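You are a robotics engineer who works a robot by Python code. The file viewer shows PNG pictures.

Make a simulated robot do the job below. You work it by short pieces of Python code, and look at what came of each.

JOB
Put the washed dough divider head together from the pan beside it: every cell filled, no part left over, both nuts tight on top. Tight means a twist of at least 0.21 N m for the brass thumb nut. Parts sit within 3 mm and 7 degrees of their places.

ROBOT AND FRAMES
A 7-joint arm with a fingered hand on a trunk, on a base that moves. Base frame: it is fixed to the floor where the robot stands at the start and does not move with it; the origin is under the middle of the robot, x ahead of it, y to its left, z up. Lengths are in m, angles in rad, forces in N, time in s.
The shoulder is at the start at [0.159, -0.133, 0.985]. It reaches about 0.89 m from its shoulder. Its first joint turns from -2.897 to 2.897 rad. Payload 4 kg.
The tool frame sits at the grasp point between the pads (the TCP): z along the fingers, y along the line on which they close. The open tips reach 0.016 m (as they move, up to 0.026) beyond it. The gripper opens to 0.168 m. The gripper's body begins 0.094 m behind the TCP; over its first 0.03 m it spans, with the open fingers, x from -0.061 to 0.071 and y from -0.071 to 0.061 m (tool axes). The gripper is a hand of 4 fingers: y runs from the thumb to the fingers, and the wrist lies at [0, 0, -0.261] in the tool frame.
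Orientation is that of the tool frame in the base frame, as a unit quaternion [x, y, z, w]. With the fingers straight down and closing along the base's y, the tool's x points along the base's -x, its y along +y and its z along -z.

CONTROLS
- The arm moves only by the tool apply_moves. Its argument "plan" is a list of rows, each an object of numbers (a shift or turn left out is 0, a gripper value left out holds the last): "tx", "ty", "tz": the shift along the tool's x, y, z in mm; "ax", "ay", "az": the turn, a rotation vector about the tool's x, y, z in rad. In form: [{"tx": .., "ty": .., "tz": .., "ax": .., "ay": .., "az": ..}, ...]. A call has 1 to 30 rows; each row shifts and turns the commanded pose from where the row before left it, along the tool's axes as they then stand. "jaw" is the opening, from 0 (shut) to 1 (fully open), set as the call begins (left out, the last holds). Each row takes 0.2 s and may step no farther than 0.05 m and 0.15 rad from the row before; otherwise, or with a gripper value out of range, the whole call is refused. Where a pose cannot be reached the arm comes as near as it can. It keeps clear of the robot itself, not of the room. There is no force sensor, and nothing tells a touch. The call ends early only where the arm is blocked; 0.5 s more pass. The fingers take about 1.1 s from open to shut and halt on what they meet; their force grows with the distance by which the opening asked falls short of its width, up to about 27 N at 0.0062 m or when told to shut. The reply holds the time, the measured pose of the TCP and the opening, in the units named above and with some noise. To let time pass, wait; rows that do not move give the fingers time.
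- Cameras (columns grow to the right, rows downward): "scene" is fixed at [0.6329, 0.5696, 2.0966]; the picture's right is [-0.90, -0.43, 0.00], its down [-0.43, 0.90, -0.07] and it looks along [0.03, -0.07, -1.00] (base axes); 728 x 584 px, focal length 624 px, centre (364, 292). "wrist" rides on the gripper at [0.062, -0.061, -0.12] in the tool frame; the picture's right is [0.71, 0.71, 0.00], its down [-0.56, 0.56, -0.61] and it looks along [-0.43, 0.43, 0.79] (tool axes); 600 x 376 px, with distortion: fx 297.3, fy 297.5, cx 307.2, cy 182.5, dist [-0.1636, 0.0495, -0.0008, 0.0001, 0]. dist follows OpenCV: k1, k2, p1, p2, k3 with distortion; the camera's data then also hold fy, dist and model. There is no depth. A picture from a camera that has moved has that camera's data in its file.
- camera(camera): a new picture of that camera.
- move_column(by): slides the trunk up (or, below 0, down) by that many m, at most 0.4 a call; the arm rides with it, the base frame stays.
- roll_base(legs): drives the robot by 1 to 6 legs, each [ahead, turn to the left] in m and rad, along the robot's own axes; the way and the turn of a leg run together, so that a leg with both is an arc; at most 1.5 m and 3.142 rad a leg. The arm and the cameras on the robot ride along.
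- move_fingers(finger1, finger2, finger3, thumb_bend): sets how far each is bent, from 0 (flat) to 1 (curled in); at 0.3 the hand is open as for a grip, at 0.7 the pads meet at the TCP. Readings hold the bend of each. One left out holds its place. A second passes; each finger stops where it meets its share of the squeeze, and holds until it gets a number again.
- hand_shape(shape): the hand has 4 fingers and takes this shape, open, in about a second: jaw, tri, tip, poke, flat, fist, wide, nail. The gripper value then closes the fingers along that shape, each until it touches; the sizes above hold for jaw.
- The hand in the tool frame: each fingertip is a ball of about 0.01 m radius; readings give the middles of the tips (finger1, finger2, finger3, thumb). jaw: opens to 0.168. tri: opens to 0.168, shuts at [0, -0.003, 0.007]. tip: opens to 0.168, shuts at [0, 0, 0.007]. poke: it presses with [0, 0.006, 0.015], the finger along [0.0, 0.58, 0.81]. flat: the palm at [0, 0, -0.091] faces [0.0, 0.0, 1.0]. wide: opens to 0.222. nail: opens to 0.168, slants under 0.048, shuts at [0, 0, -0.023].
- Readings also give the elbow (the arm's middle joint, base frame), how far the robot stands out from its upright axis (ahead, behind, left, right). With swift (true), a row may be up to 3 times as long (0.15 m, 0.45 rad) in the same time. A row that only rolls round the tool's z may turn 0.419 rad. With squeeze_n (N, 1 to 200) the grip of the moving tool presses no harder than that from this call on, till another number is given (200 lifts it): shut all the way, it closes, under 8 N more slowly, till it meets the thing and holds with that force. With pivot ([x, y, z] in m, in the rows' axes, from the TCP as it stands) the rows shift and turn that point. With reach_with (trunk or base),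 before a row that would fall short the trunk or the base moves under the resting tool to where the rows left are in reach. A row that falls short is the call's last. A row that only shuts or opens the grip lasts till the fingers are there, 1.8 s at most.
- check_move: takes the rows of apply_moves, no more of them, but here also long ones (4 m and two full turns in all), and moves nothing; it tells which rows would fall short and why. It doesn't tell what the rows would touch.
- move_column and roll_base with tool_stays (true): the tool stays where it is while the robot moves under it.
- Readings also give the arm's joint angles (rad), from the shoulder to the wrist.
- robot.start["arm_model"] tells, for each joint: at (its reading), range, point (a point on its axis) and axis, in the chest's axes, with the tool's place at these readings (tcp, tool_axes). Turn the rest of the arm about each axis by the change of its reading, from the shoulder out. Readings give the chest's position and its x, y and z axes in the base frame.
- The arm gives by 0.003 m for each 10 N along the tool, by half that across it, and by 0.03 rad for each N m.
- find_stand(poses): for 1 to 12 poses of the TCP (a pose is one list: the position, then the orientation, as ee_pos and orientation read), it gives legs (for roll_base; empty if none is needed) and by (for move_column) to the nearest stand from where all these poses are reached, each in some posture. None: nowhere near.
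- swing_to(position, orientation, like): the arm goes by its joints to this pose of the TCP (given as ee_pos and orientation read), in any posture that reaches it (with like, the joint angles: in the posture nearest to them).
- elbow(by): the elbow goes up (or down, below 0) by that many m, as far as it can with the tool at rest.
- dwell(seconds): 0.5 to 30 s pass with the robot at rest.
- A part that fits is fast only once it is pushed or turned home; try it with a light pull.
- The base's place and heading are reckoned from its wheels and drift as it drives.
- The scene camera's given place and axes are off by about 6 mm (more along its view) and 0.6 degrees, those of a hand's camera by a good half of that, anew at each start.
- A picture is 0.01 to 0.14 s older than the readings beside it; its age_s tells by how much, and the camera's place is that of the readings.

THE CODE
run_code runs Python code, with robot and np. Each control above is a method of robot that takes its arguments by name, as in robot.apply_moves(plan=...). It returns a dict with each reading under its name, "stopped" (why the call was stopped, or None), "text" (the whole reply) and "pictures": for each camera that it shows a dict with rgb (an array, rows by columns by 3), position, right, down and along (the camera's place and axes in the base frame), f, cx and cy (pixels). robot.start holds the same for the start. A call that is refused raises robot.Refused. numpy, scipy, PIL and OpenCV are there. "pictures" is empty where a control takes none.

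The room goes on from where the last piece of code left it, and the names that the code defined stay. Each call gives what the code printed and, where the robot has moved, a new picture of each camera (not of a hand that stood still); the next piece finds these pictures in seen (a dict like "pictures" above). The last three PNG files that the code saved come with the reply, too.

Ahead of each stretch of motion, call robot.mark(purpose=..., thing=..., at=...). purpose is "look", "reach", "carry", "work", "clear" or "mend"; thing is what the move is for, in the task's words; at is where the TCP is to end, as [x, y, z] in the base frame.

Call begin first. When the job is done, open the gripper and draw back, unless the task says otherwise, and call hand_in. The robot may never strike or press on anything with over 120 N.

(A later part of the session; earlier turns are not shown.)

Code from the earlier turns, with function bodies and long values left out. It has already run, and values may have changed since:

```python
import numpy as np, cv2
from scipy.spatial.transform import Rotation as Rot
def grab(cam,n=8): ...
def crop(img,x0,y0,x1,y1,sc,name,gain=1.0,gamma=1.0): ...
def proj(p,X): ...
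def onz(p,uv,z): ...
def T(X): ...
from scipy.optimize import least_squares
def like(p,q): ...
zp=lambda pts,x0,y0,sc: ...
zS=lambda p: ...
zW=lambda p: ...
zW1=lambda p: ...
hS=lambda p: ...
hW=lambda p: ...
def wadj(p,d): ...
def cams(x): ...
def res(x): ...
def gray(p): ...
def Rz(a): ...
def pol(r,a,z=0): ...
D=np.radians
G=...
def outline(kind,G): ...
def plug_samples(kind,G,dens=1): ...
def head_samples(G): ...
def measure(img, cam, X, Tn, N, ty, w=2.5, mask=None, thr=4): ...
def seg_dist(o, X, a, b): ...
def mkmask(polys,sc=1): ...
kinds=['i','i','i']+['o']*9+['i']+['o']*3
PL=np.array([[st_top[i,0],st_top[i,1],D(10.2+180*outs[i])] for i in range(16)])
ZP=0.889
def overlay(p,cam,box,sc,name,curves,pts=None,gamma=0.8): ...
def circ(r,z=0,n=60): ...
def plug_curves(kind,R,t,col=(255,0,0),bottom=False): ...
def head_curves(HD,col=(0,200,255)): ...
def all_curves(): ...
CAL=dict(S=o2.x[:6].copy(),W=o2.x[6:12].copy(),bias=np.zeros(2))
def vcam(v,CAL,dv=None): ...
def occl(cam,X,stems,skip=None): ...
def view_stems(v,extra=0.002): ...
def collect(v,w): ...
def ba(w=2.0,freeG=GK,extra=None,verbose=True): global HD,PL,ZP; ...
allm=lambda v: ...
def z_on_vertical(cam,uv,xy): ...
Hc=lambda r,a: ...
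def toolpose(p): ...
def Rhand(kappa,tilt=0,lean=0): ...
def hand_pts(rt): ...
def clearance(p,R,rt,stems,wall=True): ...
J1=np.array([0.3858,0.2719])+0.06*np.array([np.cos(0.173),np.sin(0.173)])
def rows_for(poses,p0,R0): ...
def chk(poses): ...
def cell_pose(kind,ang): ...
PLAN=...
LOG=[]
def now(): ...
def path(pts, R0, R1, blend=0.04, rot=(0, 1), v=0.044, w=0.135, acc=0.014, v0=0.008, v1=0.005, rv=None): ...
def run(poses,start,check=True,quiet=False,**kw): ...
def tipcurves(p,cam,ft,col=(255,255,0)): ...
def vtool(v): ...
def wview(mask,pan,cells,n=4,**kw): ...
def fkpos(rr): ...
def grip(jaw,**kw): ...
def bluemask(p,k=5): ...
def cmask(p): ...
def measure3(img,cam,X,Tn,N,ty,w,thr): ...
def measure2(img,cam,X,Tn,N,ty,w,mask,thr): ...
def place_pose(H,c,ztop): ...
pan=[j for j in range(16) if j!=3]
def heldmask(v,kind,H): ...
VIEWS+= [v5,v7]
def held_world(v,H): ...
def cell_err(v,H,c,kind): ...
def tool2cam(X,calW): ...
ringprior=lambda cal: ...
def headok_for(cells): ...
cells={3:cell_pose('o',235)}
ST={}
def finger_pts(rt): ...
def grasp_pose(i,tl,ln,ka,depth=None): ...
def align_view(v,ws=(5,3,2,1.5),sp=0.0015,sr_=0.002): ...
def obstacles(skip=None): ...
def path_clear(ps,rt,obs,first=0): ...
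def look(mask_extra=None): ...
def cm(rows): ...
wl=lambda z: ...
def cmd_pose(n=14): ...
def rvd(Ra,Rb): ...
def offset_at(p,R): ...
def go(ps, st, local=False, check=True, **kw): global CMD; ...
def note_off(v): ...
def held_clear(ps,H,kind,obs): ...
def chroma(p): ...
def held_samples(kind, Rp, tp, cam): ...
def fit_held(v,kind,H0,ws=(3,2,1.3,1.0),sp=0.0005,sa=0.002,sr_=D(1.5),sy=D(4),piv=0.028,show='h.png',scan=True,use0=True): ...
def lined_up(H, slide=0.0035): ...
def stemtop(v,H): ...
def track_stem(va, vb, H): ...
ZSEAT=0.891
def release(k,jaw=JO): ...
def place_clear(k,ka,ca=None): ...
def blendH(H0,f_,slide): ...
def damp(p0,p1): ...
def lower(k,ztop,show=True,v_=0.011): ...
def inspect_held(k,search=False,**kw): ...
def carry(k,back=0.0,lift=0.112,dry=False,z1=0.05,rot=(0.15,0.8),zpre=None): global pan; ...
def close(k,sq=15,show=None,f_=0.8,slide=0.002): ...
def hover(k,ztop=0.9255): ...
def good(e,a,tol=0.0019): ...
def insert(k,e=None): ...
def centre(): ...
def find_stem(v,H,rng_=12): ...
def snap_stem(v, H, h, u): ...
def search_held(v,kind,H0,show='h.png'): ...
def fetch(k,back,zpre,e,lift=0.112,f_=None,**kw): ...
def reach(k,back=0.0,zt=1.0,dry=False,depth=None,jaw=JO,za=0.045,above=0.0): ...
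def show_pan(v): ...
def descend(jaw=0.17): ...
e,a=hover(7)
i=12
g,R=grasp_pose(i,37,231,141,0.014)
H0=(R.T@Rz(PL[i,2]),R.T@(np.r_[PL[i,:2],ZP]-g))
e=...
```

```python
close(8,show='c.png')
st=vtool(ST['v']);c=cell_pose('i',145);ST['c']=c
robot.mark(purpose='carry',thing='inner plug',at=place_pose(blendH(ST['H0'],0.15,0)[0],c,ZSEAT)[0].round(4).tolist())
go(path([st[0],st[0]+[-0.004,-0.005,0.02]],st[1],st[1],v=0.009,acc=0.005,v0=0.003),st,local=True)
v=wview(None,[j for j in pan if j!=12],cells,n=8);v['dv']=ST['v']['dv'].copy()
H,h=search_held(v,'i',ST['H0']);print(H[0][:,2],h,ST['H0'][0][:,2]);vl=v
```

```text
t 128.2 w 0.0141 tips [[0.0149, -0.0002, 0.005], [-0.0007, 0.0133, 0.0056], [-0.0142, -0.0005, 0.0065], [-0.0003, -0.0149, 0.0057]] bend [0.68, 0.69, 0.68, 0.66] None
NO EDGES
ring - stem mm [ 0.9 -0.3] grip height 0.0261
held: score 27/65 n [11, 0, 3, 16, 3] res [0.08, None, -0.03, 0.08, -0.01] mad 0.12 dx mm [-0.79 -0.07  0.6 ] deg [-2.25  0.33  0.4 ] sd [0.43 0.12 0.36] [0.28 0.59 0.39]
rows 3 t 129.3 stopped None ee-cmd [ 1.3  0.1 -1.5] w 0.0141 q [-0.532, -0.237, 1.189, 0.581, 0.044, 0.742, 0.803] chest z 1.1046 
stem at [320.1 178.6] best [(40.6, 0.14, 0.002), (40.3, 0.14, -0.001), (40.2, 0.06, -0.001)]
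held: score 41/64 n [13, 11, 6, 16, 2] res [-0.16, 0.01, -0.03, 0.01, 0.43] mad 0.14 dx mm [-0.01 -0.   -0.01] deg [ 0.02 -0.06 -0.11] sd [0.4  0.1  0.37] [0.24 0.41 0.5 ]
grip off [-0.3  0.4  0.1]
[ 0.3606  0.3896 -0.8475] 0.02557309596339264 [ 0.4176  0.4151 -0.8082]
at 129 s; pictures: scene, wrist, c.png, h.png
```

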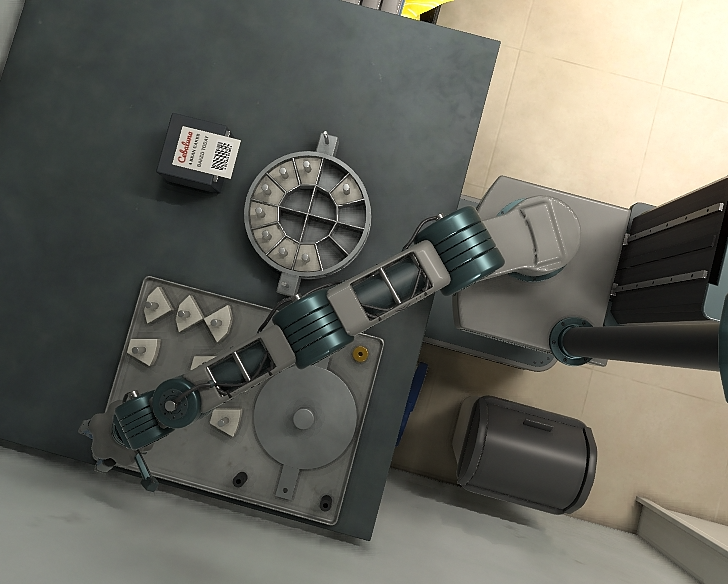

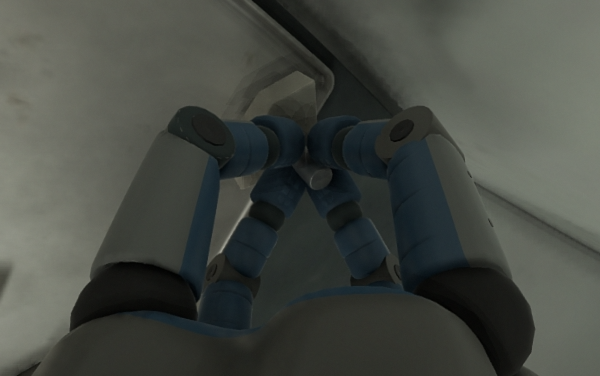

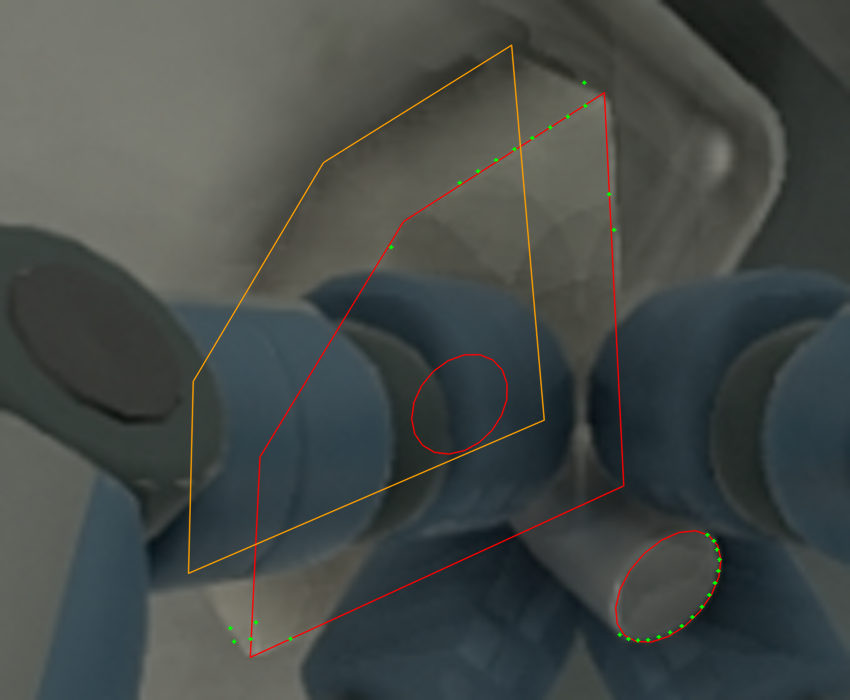

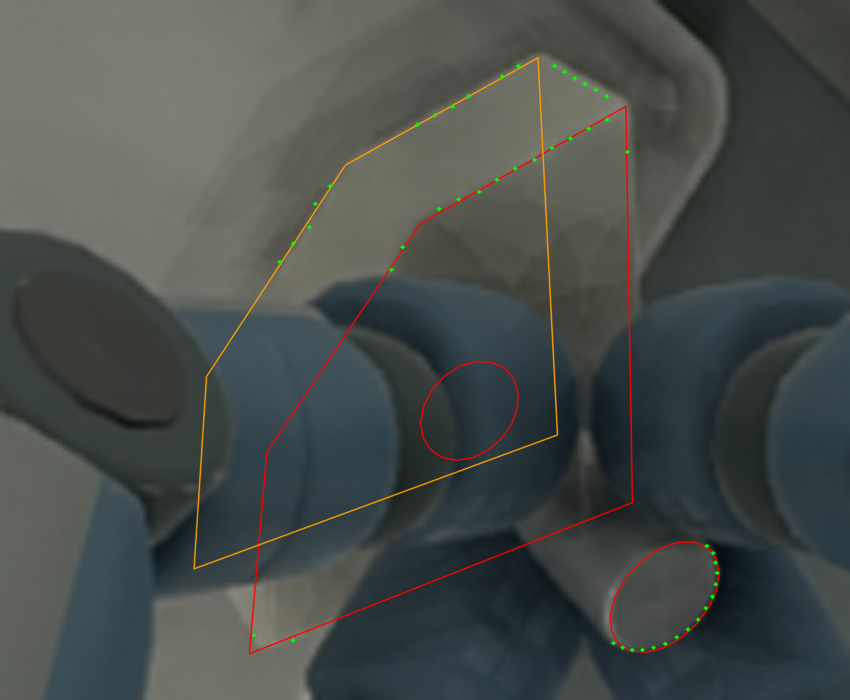

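```python
ST.update(v=vl,H=H,h=h)
carry(8,back=0.06,zpre=0.962,dry=True,z1=0.02,lift=0.092)
ea=carry(8,back=0.06,zpre=0.962,z1=0.02,lift=0.092)
```

```text
clear hand [0.051  0.0404 0.9219] plug 0.0198 rows 18
every row is in reach
fingertips at the last pose, as now bent (base frame): [[0.829, 0.442, 0.997], [0.832, 0.423, 0.997], [0.816, 0.42, 0.987], [0.813, 0.441, 0.986]]
clear hand [0.051  0.0404 0.9219] plug 0.0198 rows 18
rows 18 t 133.2 stopped None ee-cmd [-0.9  1.2 -0.7] w 0.0003 q [0.508, -1.74, -0.243, 2.541, 0.654, 0.571, 1.616] chest z 1.1046 
stem at [318.1 163.1] best [(1.3, -0.1, -0.001), (-0.0, -0.02, -0.001), (-0.1, -0.02, 0.005)]
held: score 5/63 n [4, 0, 0, 1, 1] res [0.01, None, None, 0.03, 0.02] mad 0.02 dx mm [ 0.03 -0.01  0.05] deg [ 0.03 -0.1  -0.02] sd [0.5  0.57 0.58] [1.04 1.07 1.07]
grip off [ 2.7 -2.   0.9]
view: n 52 mad 0.15 dv mm [ 0.9 -2.2 -0.8] mrad [-1.   1.3 -1.1] sd [0.32 0.3  0.31]
axis [ 0.522  0.329 -0.787] grip height 0.0299
bottom off (out,side) mm [1.3  6.91] top z 0.9574 turn deg [10.16  1.83  2.68]
act-cmd [-0.1 -1.6 -1.3] [ 1.2 -0.2  1.9]
at 133 s; pictures: scene, wrist, h.png, w.png
```

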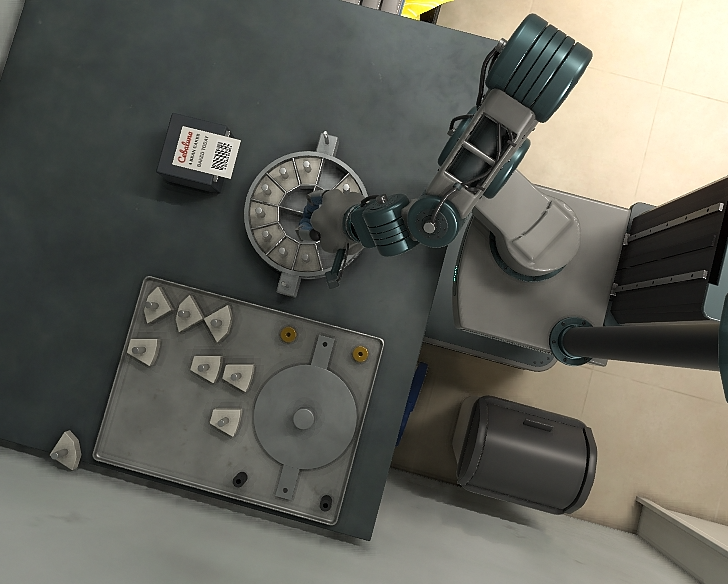

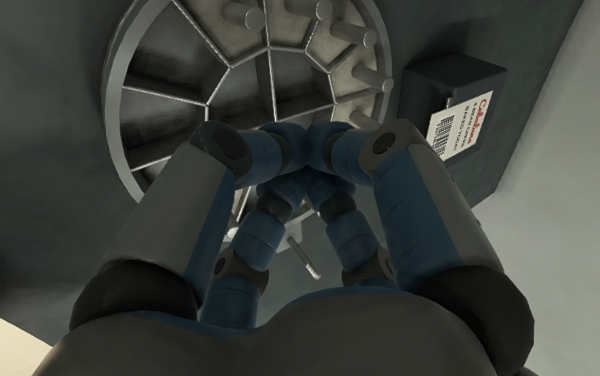

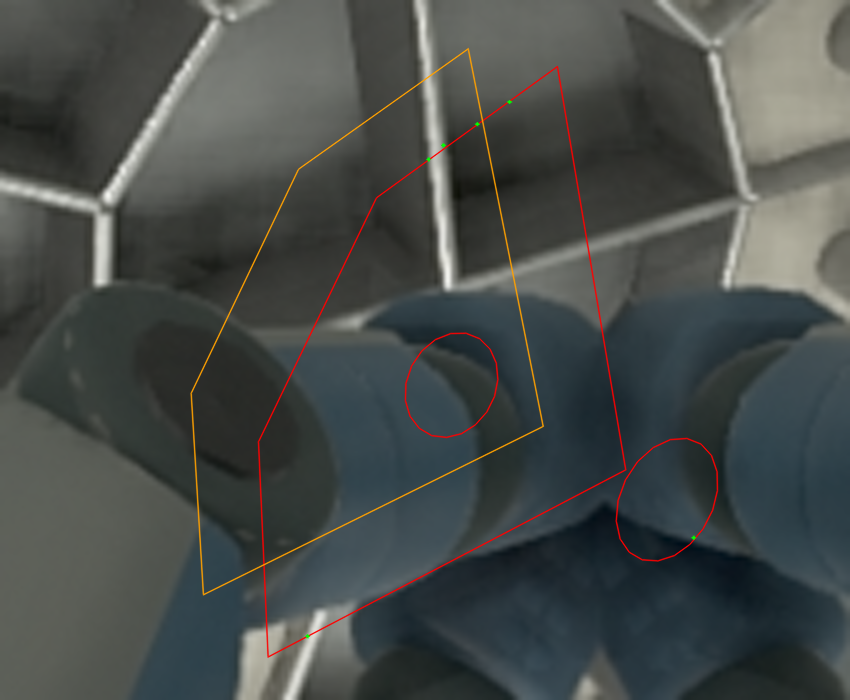

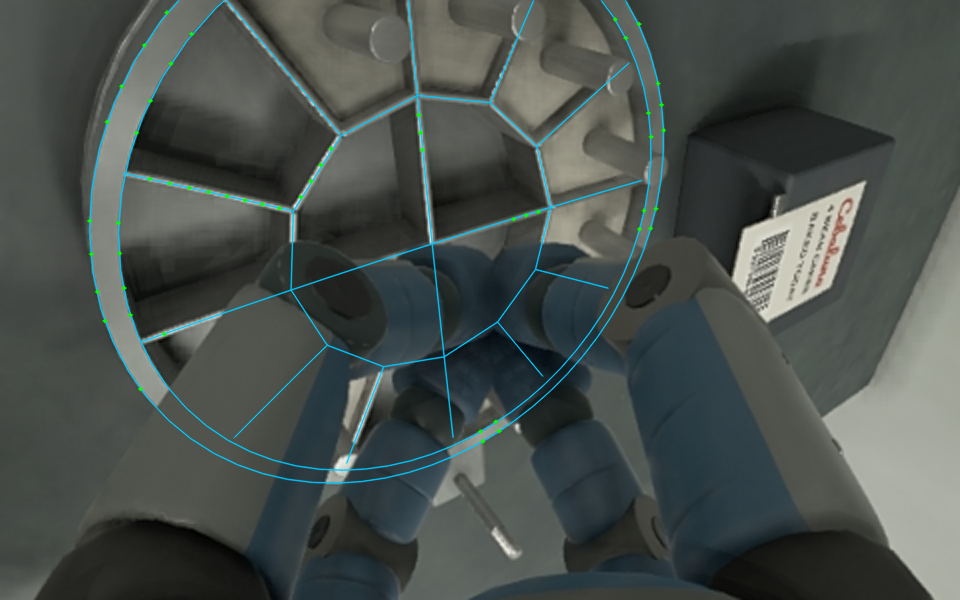

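```python
S4=grab('scene',16);cS=vcam(VIEWS[0],CAL)
crop(S4['rgb'],30,405,140,490,12,'s.png',gamma=0.8)
vs=dict(p=S4,k='S',mask=None,pan=pan,cells=cells,dv=None,head=True)
def fit_on_table(p,cam,kind,x0,z,w=(3,2,1.3)):
    img=gray(p);x=np.array(x0,float)
    for w_ in w:
        P,Tn,N=plug_samples(kind,G,2);R=Rz(x[2]);X=P@R.T+[x[0],x[1],z]
        m,n,ok,_=measure(img,cam,X,Tn@R.T,N@R.T,1,w_,None,4);ok&=~occl(cam,X,[(np.r_[x[:2],z],np.r_[x[:2],z+0.04],0.009)])
        o_=least_squares(lambda y:((proj(cam,P[ok]@Rz(y[2]).T+[y[0],y[1],z])-m[ok])*n[ok]).sum(1),x,loss='cauchy',f_scale=0.3,x_scale=[1e-3,1e-3,.02]);x=o_.x
    return x,(np.abs(o_.fun)<0.4).sum(),len(P)
p0=onz(cS,[(66.5,451)],0.88)[0]
best=max([fit_on_table(S4,cS,'i',np.r_[p0[:2],D(a_)],0.880) for a_ in range(0,360,15)],key=lambda t:t[1]);print(best,np.degrees(best[0][2]))
PX=best[0];print('T',T(np.r_[PX[:2],0.88]),'from joint 1',np.linalg.norm(PX[:2]-J1),np.degrees(np.arctan2(*(PX[:2]-J1)[::-1])))
print('outline',T(outline('i',G)@Rz(PX[2]).T+np.r_[PX[:2],0.88]))
overlay(S4,cS,(30,405,140,490),12,'s2.png',plug_curves('i',Rz(PX[2]),np.r_[PX[:2],0.88]))
print('pan corners',T(onz(cS,[(147,277),(93,458),(335,525),(384,338)],0.872)))
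print(LOG[-1]['text'])
```

```text
(array([1.0751, 1.0192, 3.8084]), np.int64(59), 70) 218.20769536767057
T [[0.6206 1.0071 0.88  ]] from joint 1 0.9697209402428228 49.46479022285189
outline [[0.6477 1.0215 0.88  ]
 [0.5971 1.037  0.88  ]
 [0.5962 1.0106 0.88  ]
 [0.6098 0.9849 0.88  ]
 [0.6322 0.9709 0.88  ]]
pan corners [[0.5668 0.6442 0.872 ]
 [0.5685 1.0069 0.872 ]
 [0.0855 1.0065 0.872 ]
 [0.0869 0.6387 0.872 ]]
time: 133.2
ee_pos: [0.8172, 0.4298, 0.9933]
orientation: [0.861, 0.426, 0.259, 0.098]
gripper_width: 0.0003
shape: jaw
bend: [0.7, 0.7, 0.69, 0.7]
fingertips: [[0.0096, -0.0005, 0.0079], [-0.0001, 0.0089, 0.0078], [-0.0098, -0.0002, 0.0073], [0.0005, -0.0086, 0.0085]]
joint angles: [0.508, -1.74, -0.243, 2.541, 0.654, 0.571, 1.616]
elbow: [0.5966, 0.2001, 1.3672]
joints allow a turn about the tool's z of: [1.396, -4.538]
trunk travel left (down, up): [-0.588, 0.002]
robot x, y, heading: [0.3866, 0.2696, 0.171]
stands out: [0.479, 0.262, 0.267, 0.267]
chest position: [0.3857, 0.272, 1.1046]
chest axes: [[0.9851, 0.172, 0.0], [-0.172, 0.9851, 0.0], [0.0, 0.0, 1.0]]
at 133 s; pictures: s.png, s2.png
```

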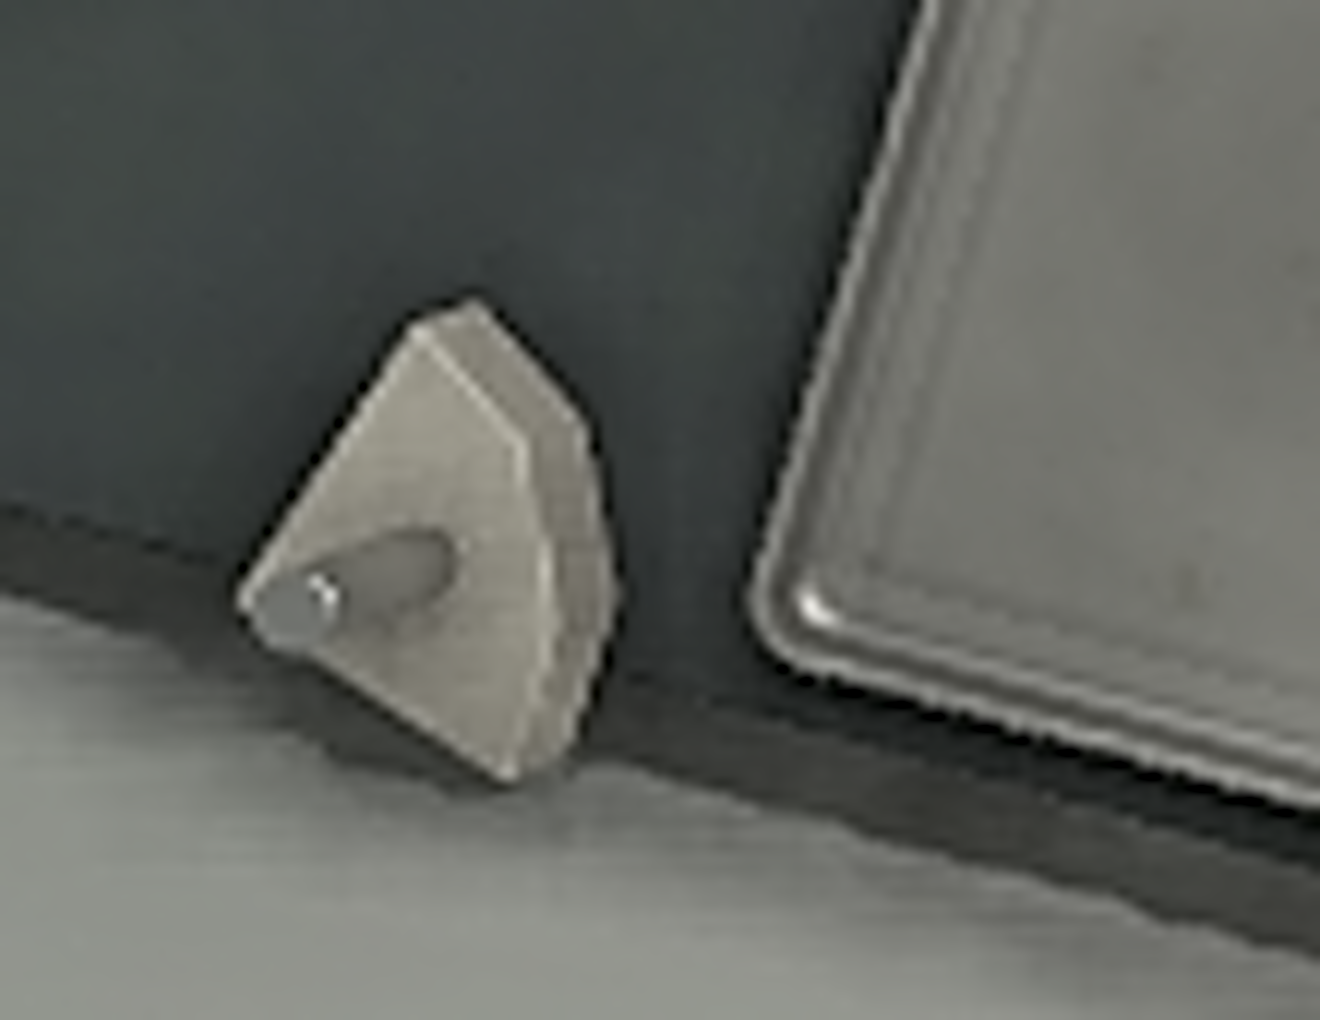

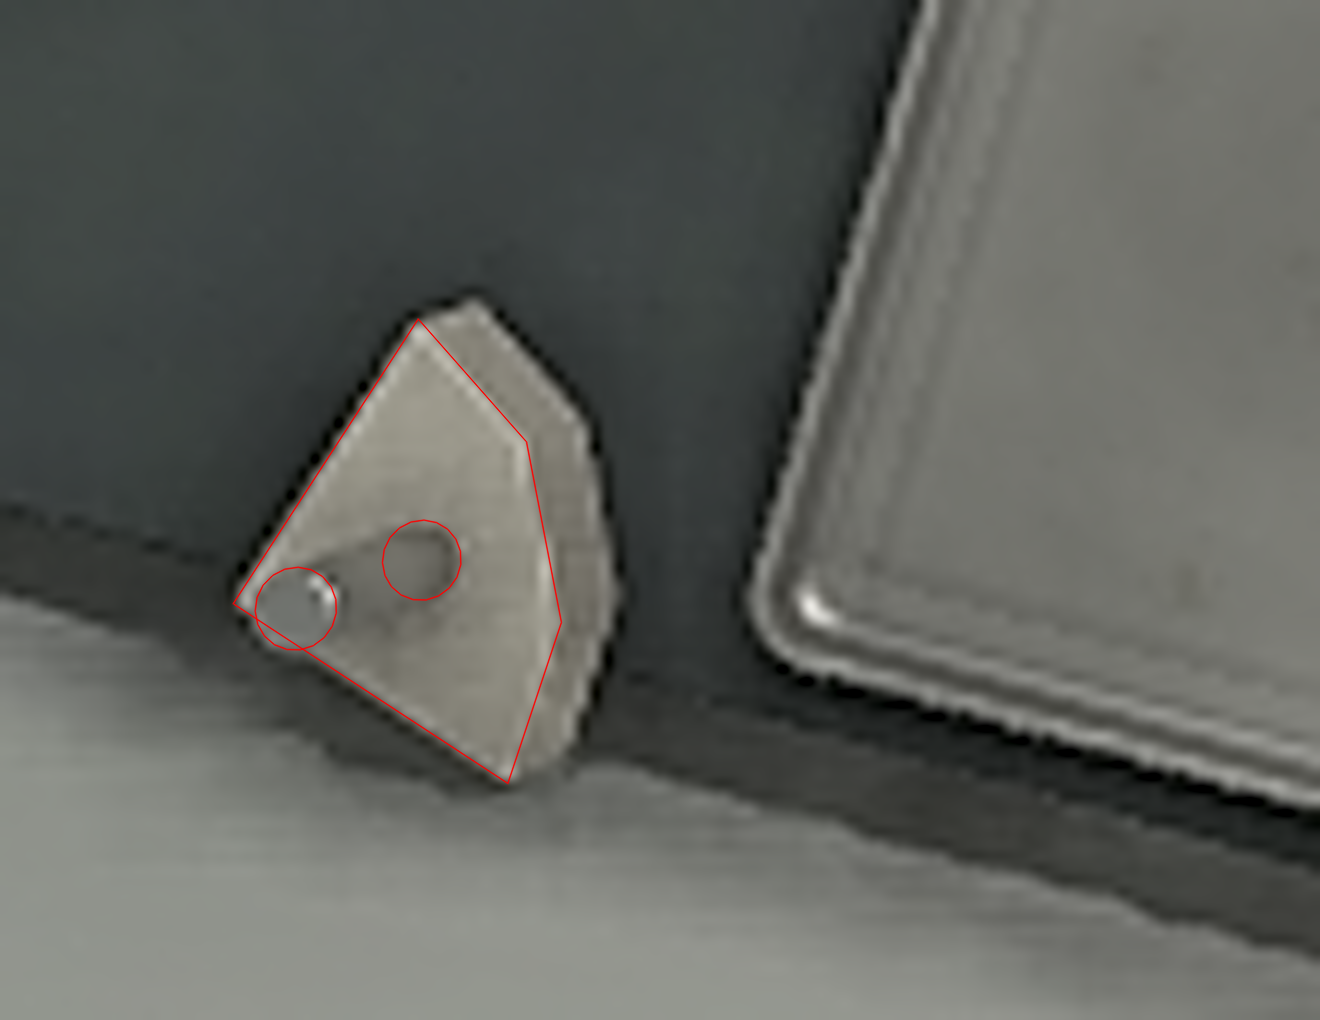

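```python
print(PLAN)
print(pan, cells)
for i in pan: print(i, kinds[i], PL[i])
from PIL import Image
p=robot.camera(camera='scene')['pictures']['scene']
Image.fromarray(p['rgb']).resize((1456,1168),Image.LANCZOS).save('s.png')
```

```text
[(3, 235, 0, 0, 190), (15, 115, 10, 245, 155), (10, 85, 7, 232, 100), (5, 55, 6, 223, 110), (9, 25, 15, 229, 133), (14, -5, 17.5, 237, 140), (8, -35, 26, 226, 136), (13, -65, 27.5, 233, 143), (12, 145, 36, 231, 141), (4, 175, 17, 220, 130), (11, 145, 0, 0, 190), (6, 205, 0, 0, 190), (7, 265, 0, 0, 190), (2, 235, 0, 0, 190), (1, 55, 0, 0, 145), (0, -35, 8, 215, 145)]
[0, 1, 2, 4, 6, 7, 11] {3: array([0.8011, 0.3367, 4.1041]), 15: array([0.8139, 0.4881, 2.0097]), 10: array([0.8586, 0.4961, 1.4861]), 5: array([0.9013, 0.4806, 0.9625]), 9: array([0.9306, 0.4459, 0.4389]), 14: array([ 0.9386,  0.4013, -0.0847]), 8: array([ 0.9232,  0.3586, -0.6083]), 13: array([ 0.8885,  0.3293, -1.1319])}
0 i [1.0413 0.6943 0.1763]
1 i [0.9786 0.6829 0.175 ]
2 i [0.9161 0.6717 3.3252]
4 o [1.0265 0.7808 3.3224]
6 o [0.9008 0.7581 3.3193]
7 o [0.8378 0.7466 3.3242]
11 o [0.8221 0.8331 3.3233]
at 133 s; pictures: s.png
```

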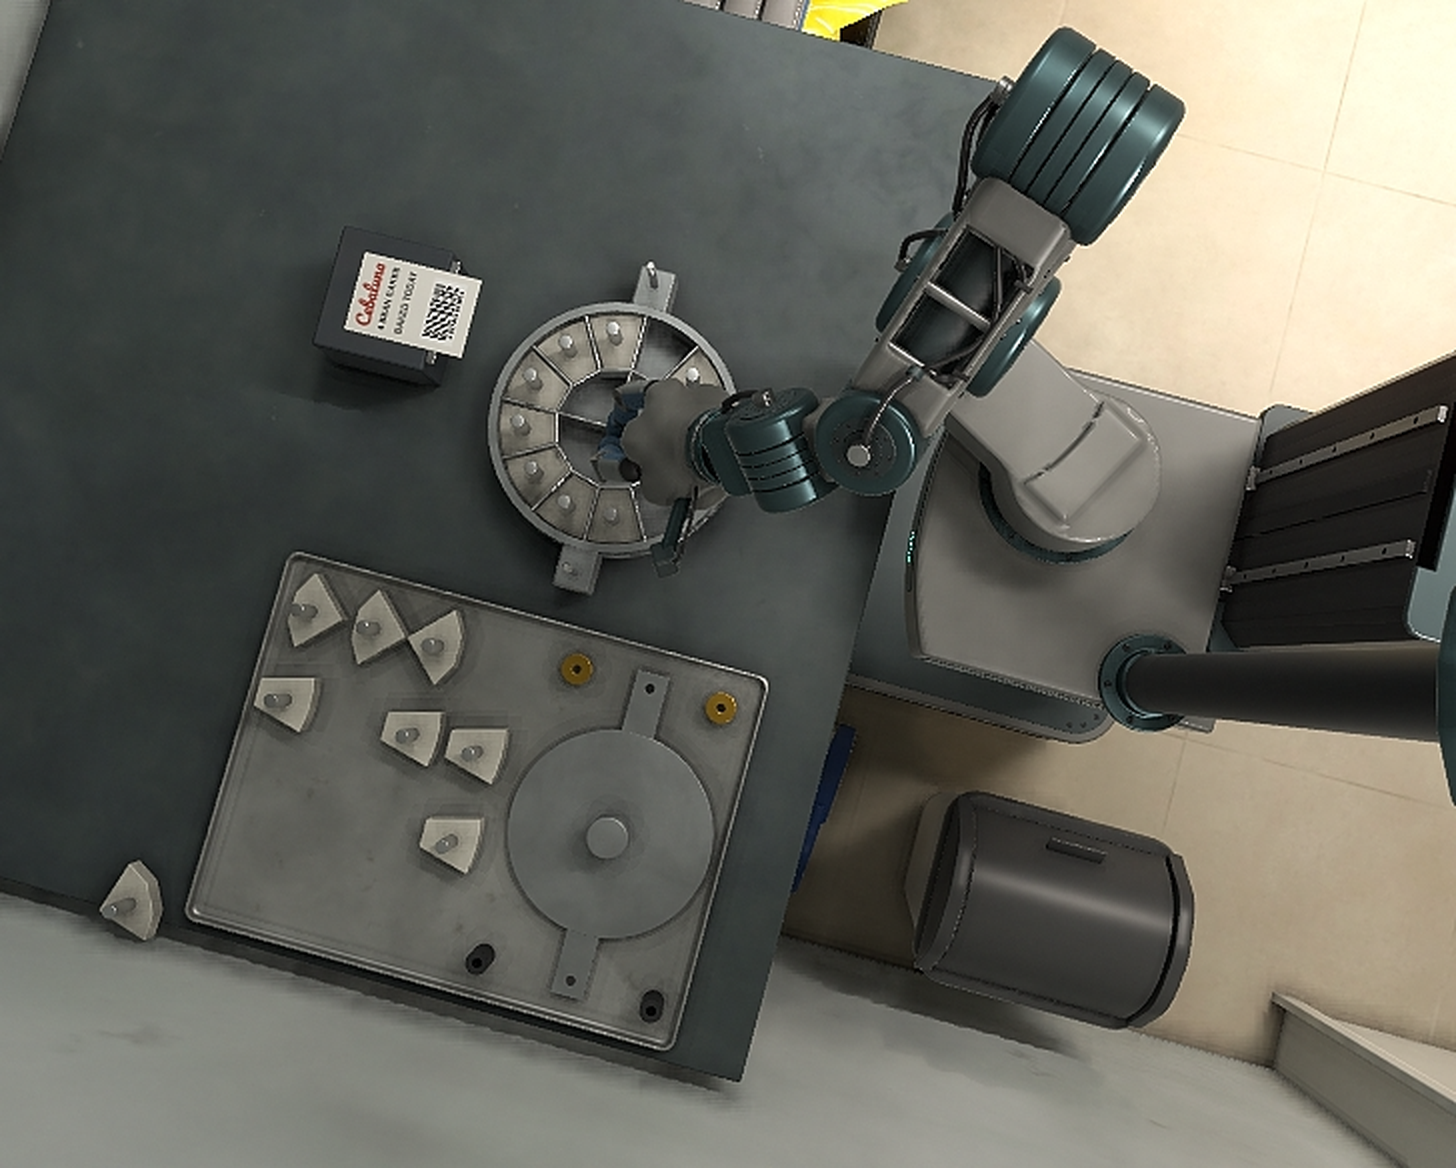

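```python
for k in range(9,16): print(k,PLAN[k],round(place_clear(k,PLAN[k][4]),4), 'd',np.linalg.norm(PL[PLAN[k][0],:2]-J1).round(3))
reach(9,back=0.03,above=0.0,dry=True)
```

```text
9 (4, 175, 17, 220, 130) 0.0373 d 0.766
10 (11, 145, 0, 0, 190) 0.0079 d 0.668
11 (6, 205, 0, 0, 190) 0.0076 d 0.659
12 (7, 265, 0, 0, 190) 0.0062 d 0.608
13 (2, 235, 0, 0, 190) 0.0211 d 0.611
14 (1, 55, 0, 0, 145) 0.0059 d 0.667
15 (0, -35, 8, 215, 145) 0.0059 d 0.725
clear [0.0277 0.1721 0.8941] rows 14
every row is in reach
fingertips at the last pose, as now bent (base frame): [[1.029, 0.792, 0.911], [1.037, 0.782, 0.91], [1.028, 0.773, 0.906], [1.02, 0.784, 0.906]]
at 133 s; pictures: scene, wrist
```

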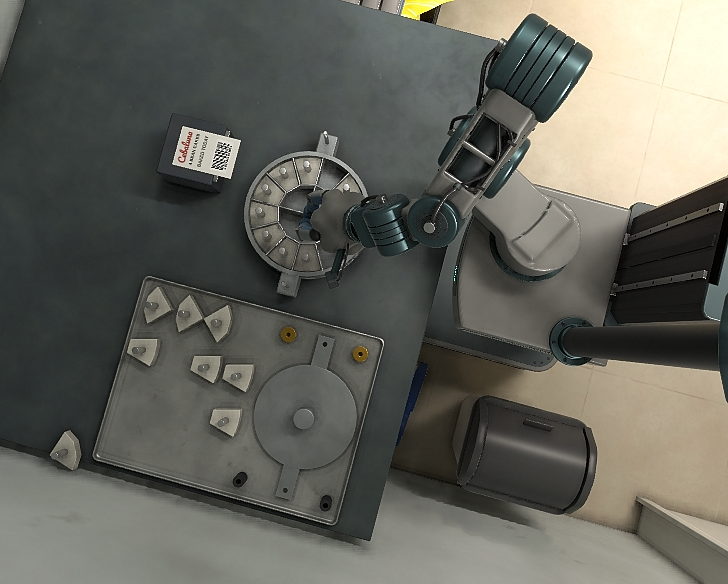

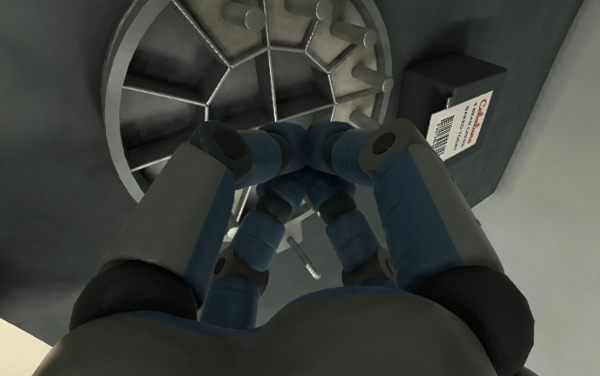

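```python
e=reach(9,back=0.03,above=0.0)
```

```text
clear [0.0277 0.1721 0.8941] rows 14
rows 14 t 136.5 stopped None ee-cmd [ 0.2  1.7 -0.2] w 0.0223 q [-0.216, -0.429, 1.08, 0.721, 0.068, 1.045, 0.841] chest z 1.1046 
view: n 35 mad 0.22 dv mm [-0.5 -0.2 -1.2] mrad [ 0.7 -0.2  2.1] sd [0.31 0.23 0.41]
act-cmd [-0.8 -0.  -2.3] [1.  1.4 3.8]
off target mm [-0.8  1.8 -0.7] deg [0.1  0.04 0.26]
at 136 s; pictures: scene, wrist, w.png
```

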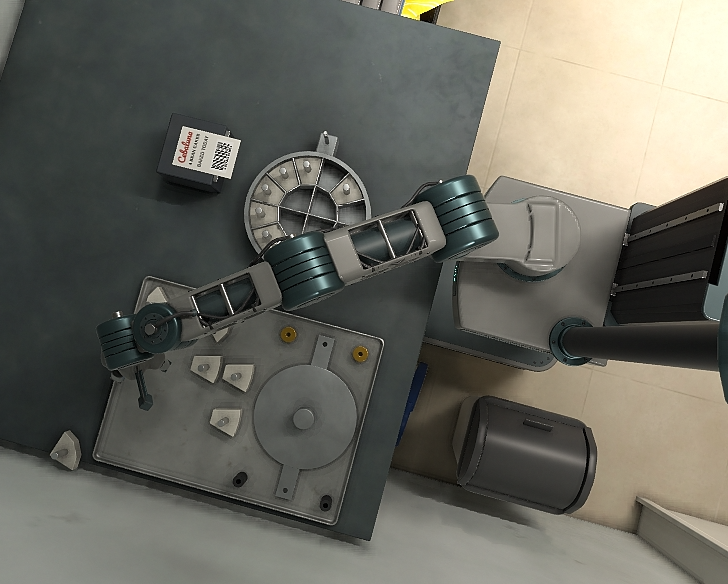

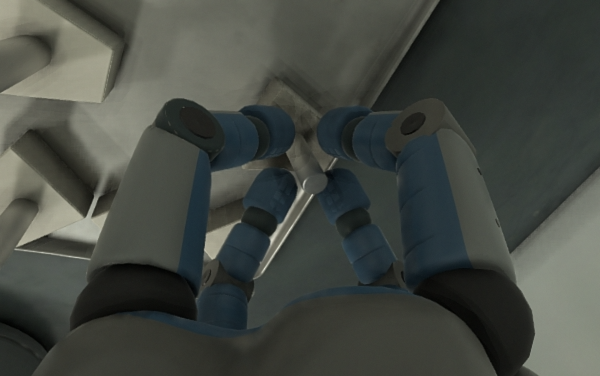

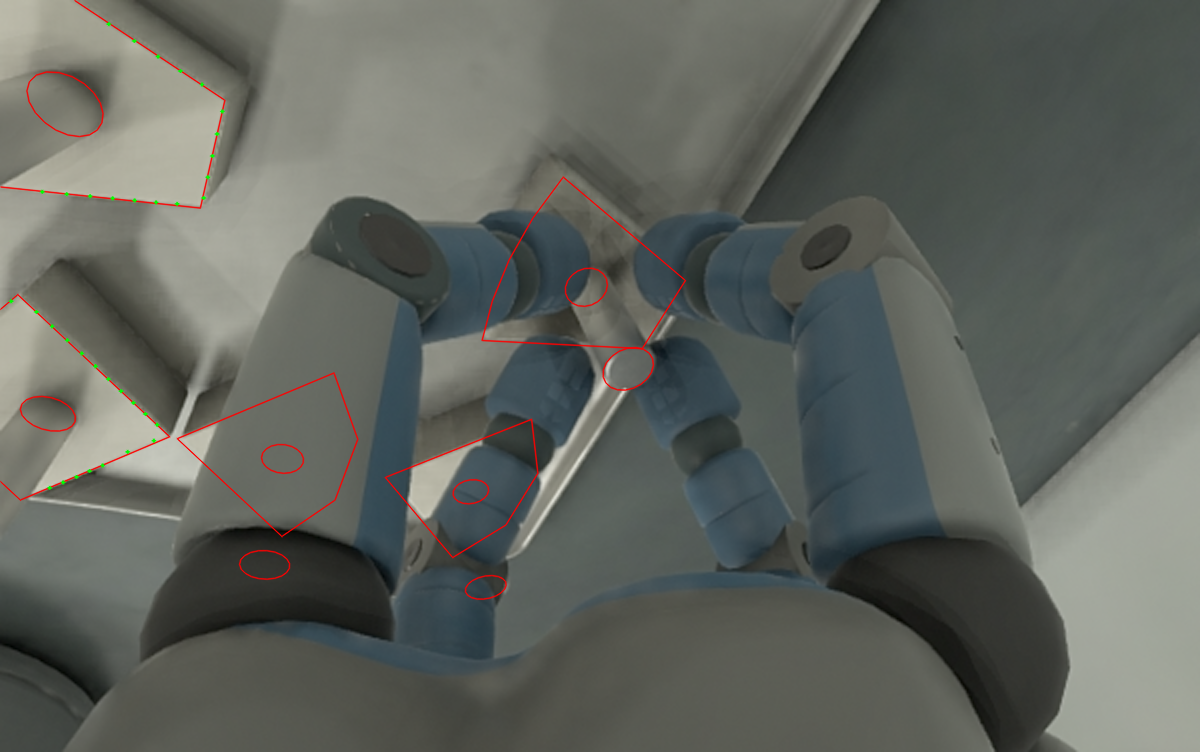

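```python
r=fetch(9,0.03,0.952,e); print(LOG[-1]['gripper_width'])
```

```text
t 137.8 w 0.0105 tips [[0.013, -0.0001, 0.0058], [0.0001, 0.0141, 0.006], [-0.0141, -0.0004, 0.0061], [-0.0007, -0.0128, 0.0057]] bend [0.69, 0.68, 0.68, 0.67] None
view: n 43 mad 0.20 dv mm [-0.2 -0.4 -1.1] mrad [ 0.6 -0.5  1.5] sd [0.31 0.23 0.38]
ring - stem mm [-0.8  1.7] grip height 0.0248
held: score 36/67 n [18, 13, 0, 13, 0] res [0.2, -0.15, None, 0.06, None] mad 0.21 dx mm [-0.49  0.37  0.89] deg [-1.5   0.59  1.43] sd [0.31 0.24 0.49] [0.49 0.34 0.52]
clear hand [0.0353 0.1707 0.9039] plug 0.0193 rows 17
rows 17 t 141.7 stopped None ee-cmd [ 0.4  3.5 -0.9] w 0.0098 q [0.616, -1.531, -0.305, 2.473, 0.197, 0.768, 1.283] chest z 1.1068 
stem at [312.6 185.4] best [(48.5, 0.59, 0.002), (48.3, 0.41, -0.001), (48.0, 0.59, -0.001)]
held: score 49/68 n [16, 29, 0, 15, 0] res [0.01, -0.03, None, -0.16, None] mad 0.16 dx mm [ 0.04 -0.06  0.08] deg [ 0.1   0.01 -0.05] sd [0.24 0.26 0.48] [0.3  0.29 0.31]
grip off [-0.3  0.7 -0. ]
view: n 56 mad 0.11 dv mm [ 0.8 -1.7  0.9] mrad [-1.9 -0.6 -3.3] sd [0.28 0.33 0.33]
axis [ 0.106  0.141 -0.984] grip height 0.0233
bottom off (out,side) mm [-2.72 -3.8 ] top z 0.9541 turn deg [-3.27  2.45  0.11]
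act-cmd [ 1.9  0.6 -1. ] [ 2.2 -1.1 -0.2]
0.0098
at 142 s; pictures: scene, wrist, h.png, w.png
```

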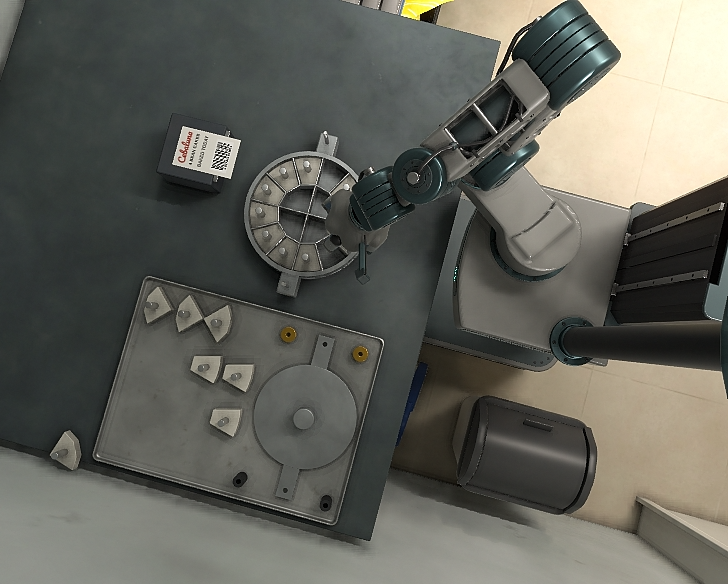

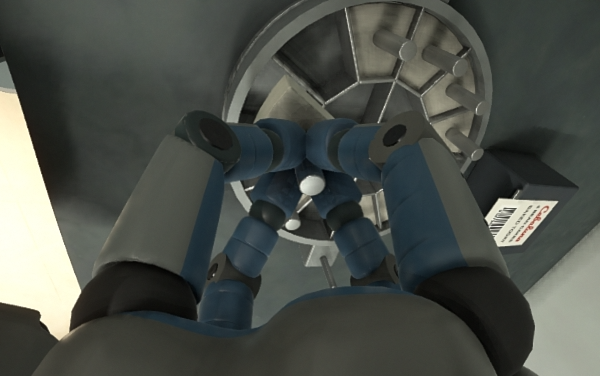

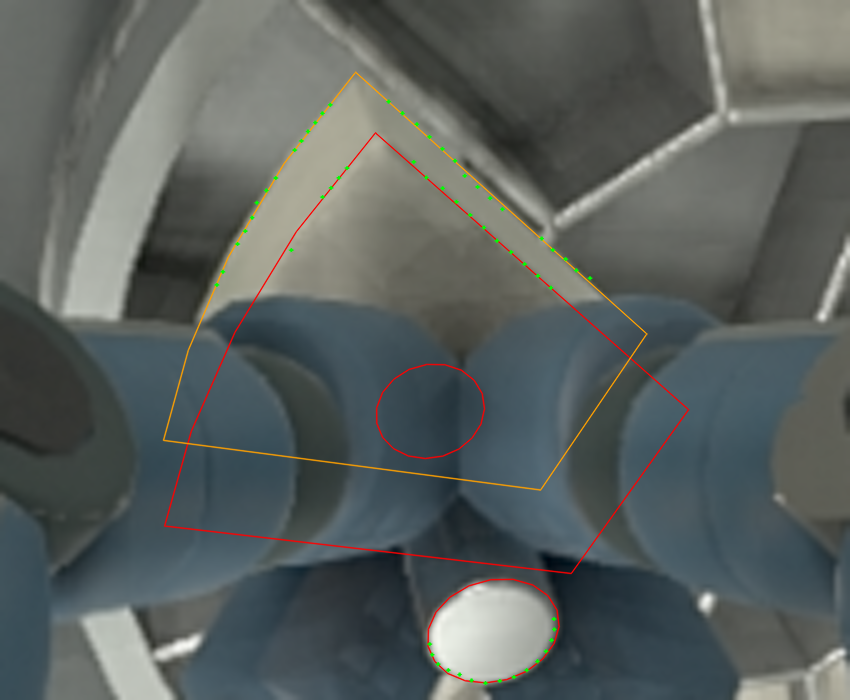

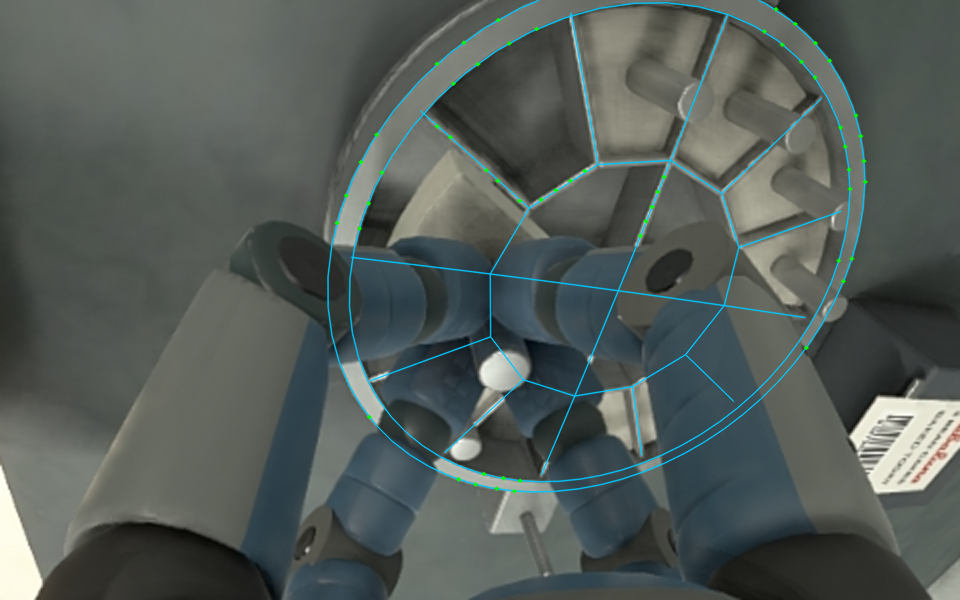

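```python
e,a=hover(9)
if good(e,a): print('seated',insert(9,e))
```

```text
clear hand [0.0593 0.4596 0.936 ] plug 0.0558
rows 4 t 143.0 stopped None ee-cmd [-1.1  0.   0.5] w 0.0097 q [0.599, -1.477, -0.204, 2.478, 0.162, 0.731, 1.281] chest z 1.1068 
held: score 47/69 n [18, 31, 0, 15, 0] res [-0.13, 0.02, None, -0.1, None] mad 0.26 dx mm [-0.01  0.06  0.03] deg [-0.07  0.17 -0.23] sd [0.18 0.18 0.33] [0.23 0.25 0.33]
view: n 61 mad 0.10 dv mm [ 1.9 -1.1 -0.9] mrad [-1.7 -0.4 -3.1] sd [0.2  0.25 0.27]
axis [ 0.104  0.138 -0.985] grip height 0.0233
bottom off (out,side) mm [0.83 2.71] top z 0.9260 turn deg [ 0.06  0.06 -0.25]
act-cmd [ 0.8 -1.9 -0.5] [ 0.1  1.  -0.6]
at 143 s; pictures: scene, wrist, h.png, w.png
```

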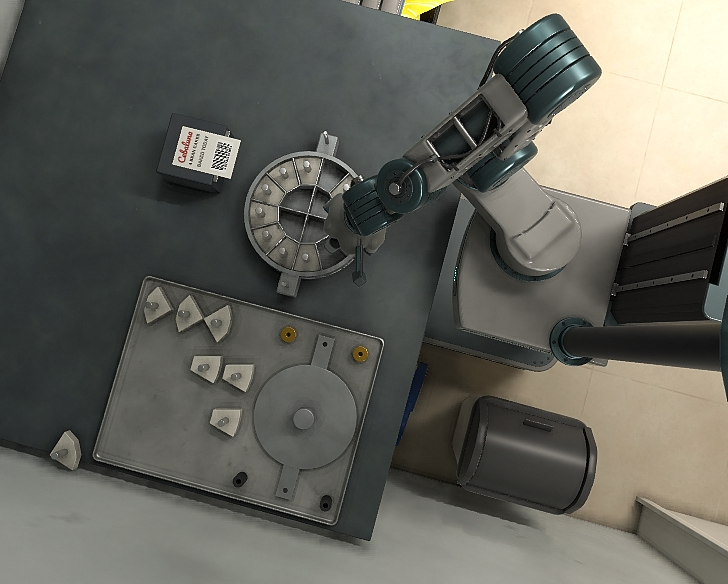

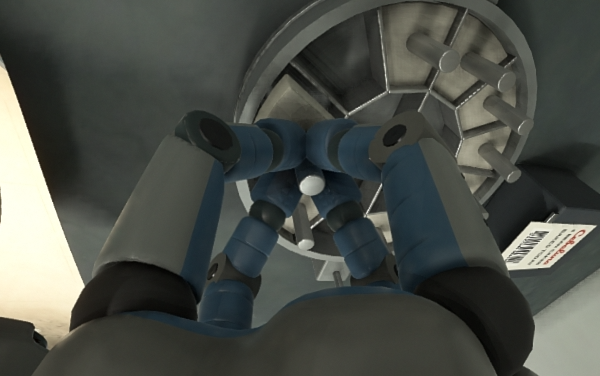

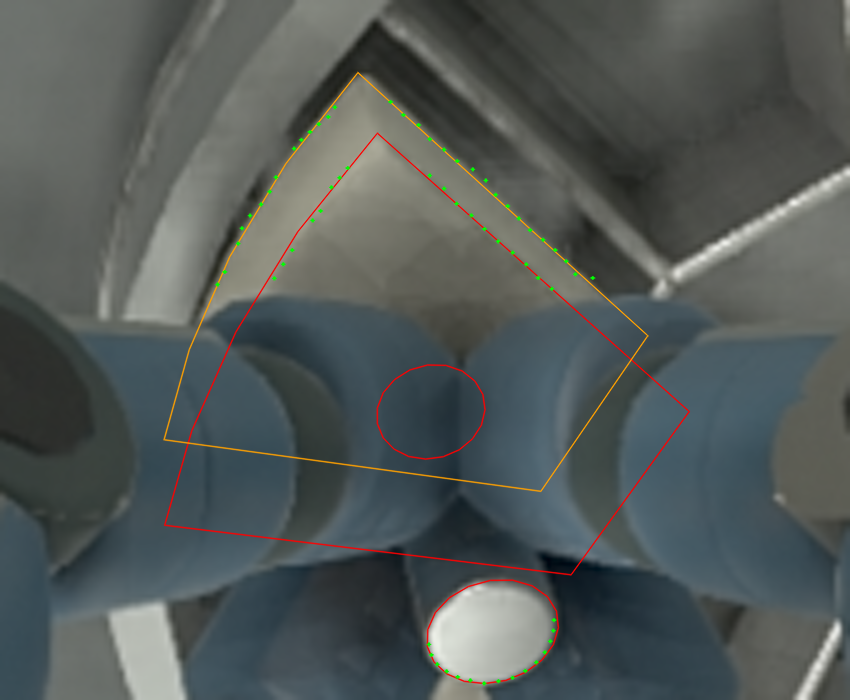

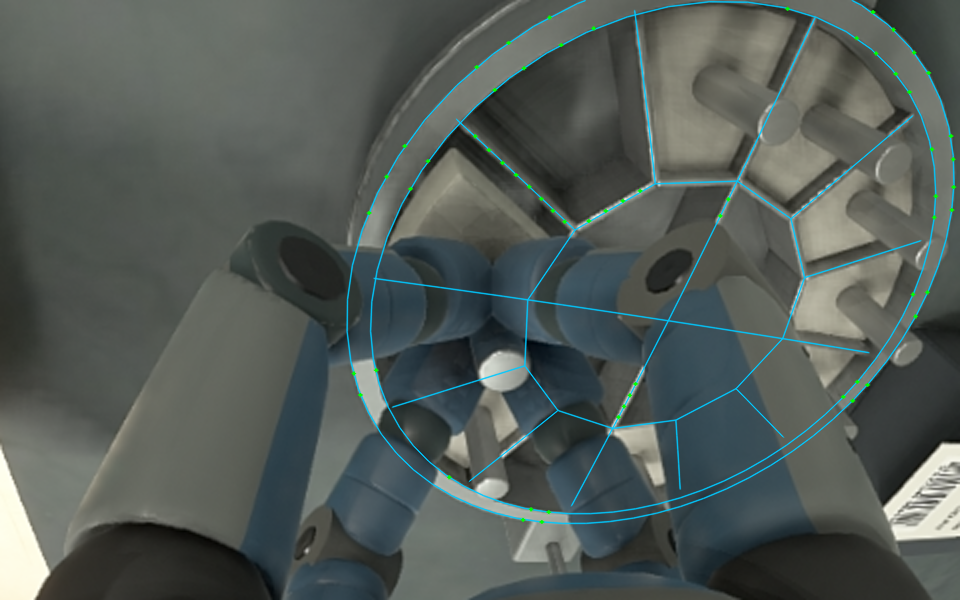

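```python
e,a=hover(9,0.9245)
if good(e,a): print('seated',insert(9,e))
```

```text
clear hand [0.0596 0.4605 0.935 ] plug 0.0565
rows 1 t 143.7 stopped None ee-cmd [-0.9  0.5 -0.5] w 0.0098 q [0.593, -1.471, -0.194, 2.477, 0.161, 0.724, 1.281] chest z 1.1068 
held: score 44/68 n [16, 28, 0, 15, 0] res [-0.01, 0.0, None, -0.12, None] mad 0.23 dx mm [-0.06  0.03 -0.05] deg [0.01 0.14 0.64] sd [0.17 0.18 0.33] [0.24 0.24 0.37]
view: n 60 mad 0.14 dv mm [ 1.7 -1.8 -0.9] mrad [-1.1  0.8 -3.5] sd [0.21 0.26 0.28]
axis [ 0.103  0.136 -0.985] grip height 0.0233
bottom off (out,side) mm [-0.39  1.  ] top z 0.9241 turn deg [0.06 0.27 0.5 ]
act-cmd [ 1.2 -1.9 -0.9] [-0.9 -1.3 -3.1]
rows 5 t 145.2 stopped None ee-cmd [-0.2  0.9  1.9] w 0.0097 q [0.578, -1.445, -0.098, 2.524, 0.138, 0.588, 1.309] chest z 1.1069 
view: n 51 mad 0.13 dv mm [ 1.2 -0.4 -0.5] mrad [-0.8 -0.7 -3.7] sd [0.16 0.23 0.22]
bottom off (out,side) mm [ 0.16 -0.27] top z 0.8916 turn deg [ 0.16 -0.1  -0.02]
stem top moved px [-0.1  0. ]
act-cmd [ 1.2 -1.1  0. ] [-3.5  0.7 -3.4]
t 146.5 w 0.0243 tips [[0.0214, -0.0002, 0.0054], [0.0006, 0.021, 0.006], [-0.0209, 0.0002, 0.0069], [0.0001, -0.0213, 0.0067]] bend [0.65, 0.65, 0.64, 0.64] None
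view: n 38 mad 0.15 dv mm [ 1.2 -1.1 -0.2] mrad [ 0.2 -0.8 -0.4] sd [0.22 0.36 0.24]
act-cmd [ 1.3 -2.  -1.8] [-3.9  1.7 -0.4]
seated True
at 146 s; pictures: scene, wrist, h.png, w.png, r.png
```

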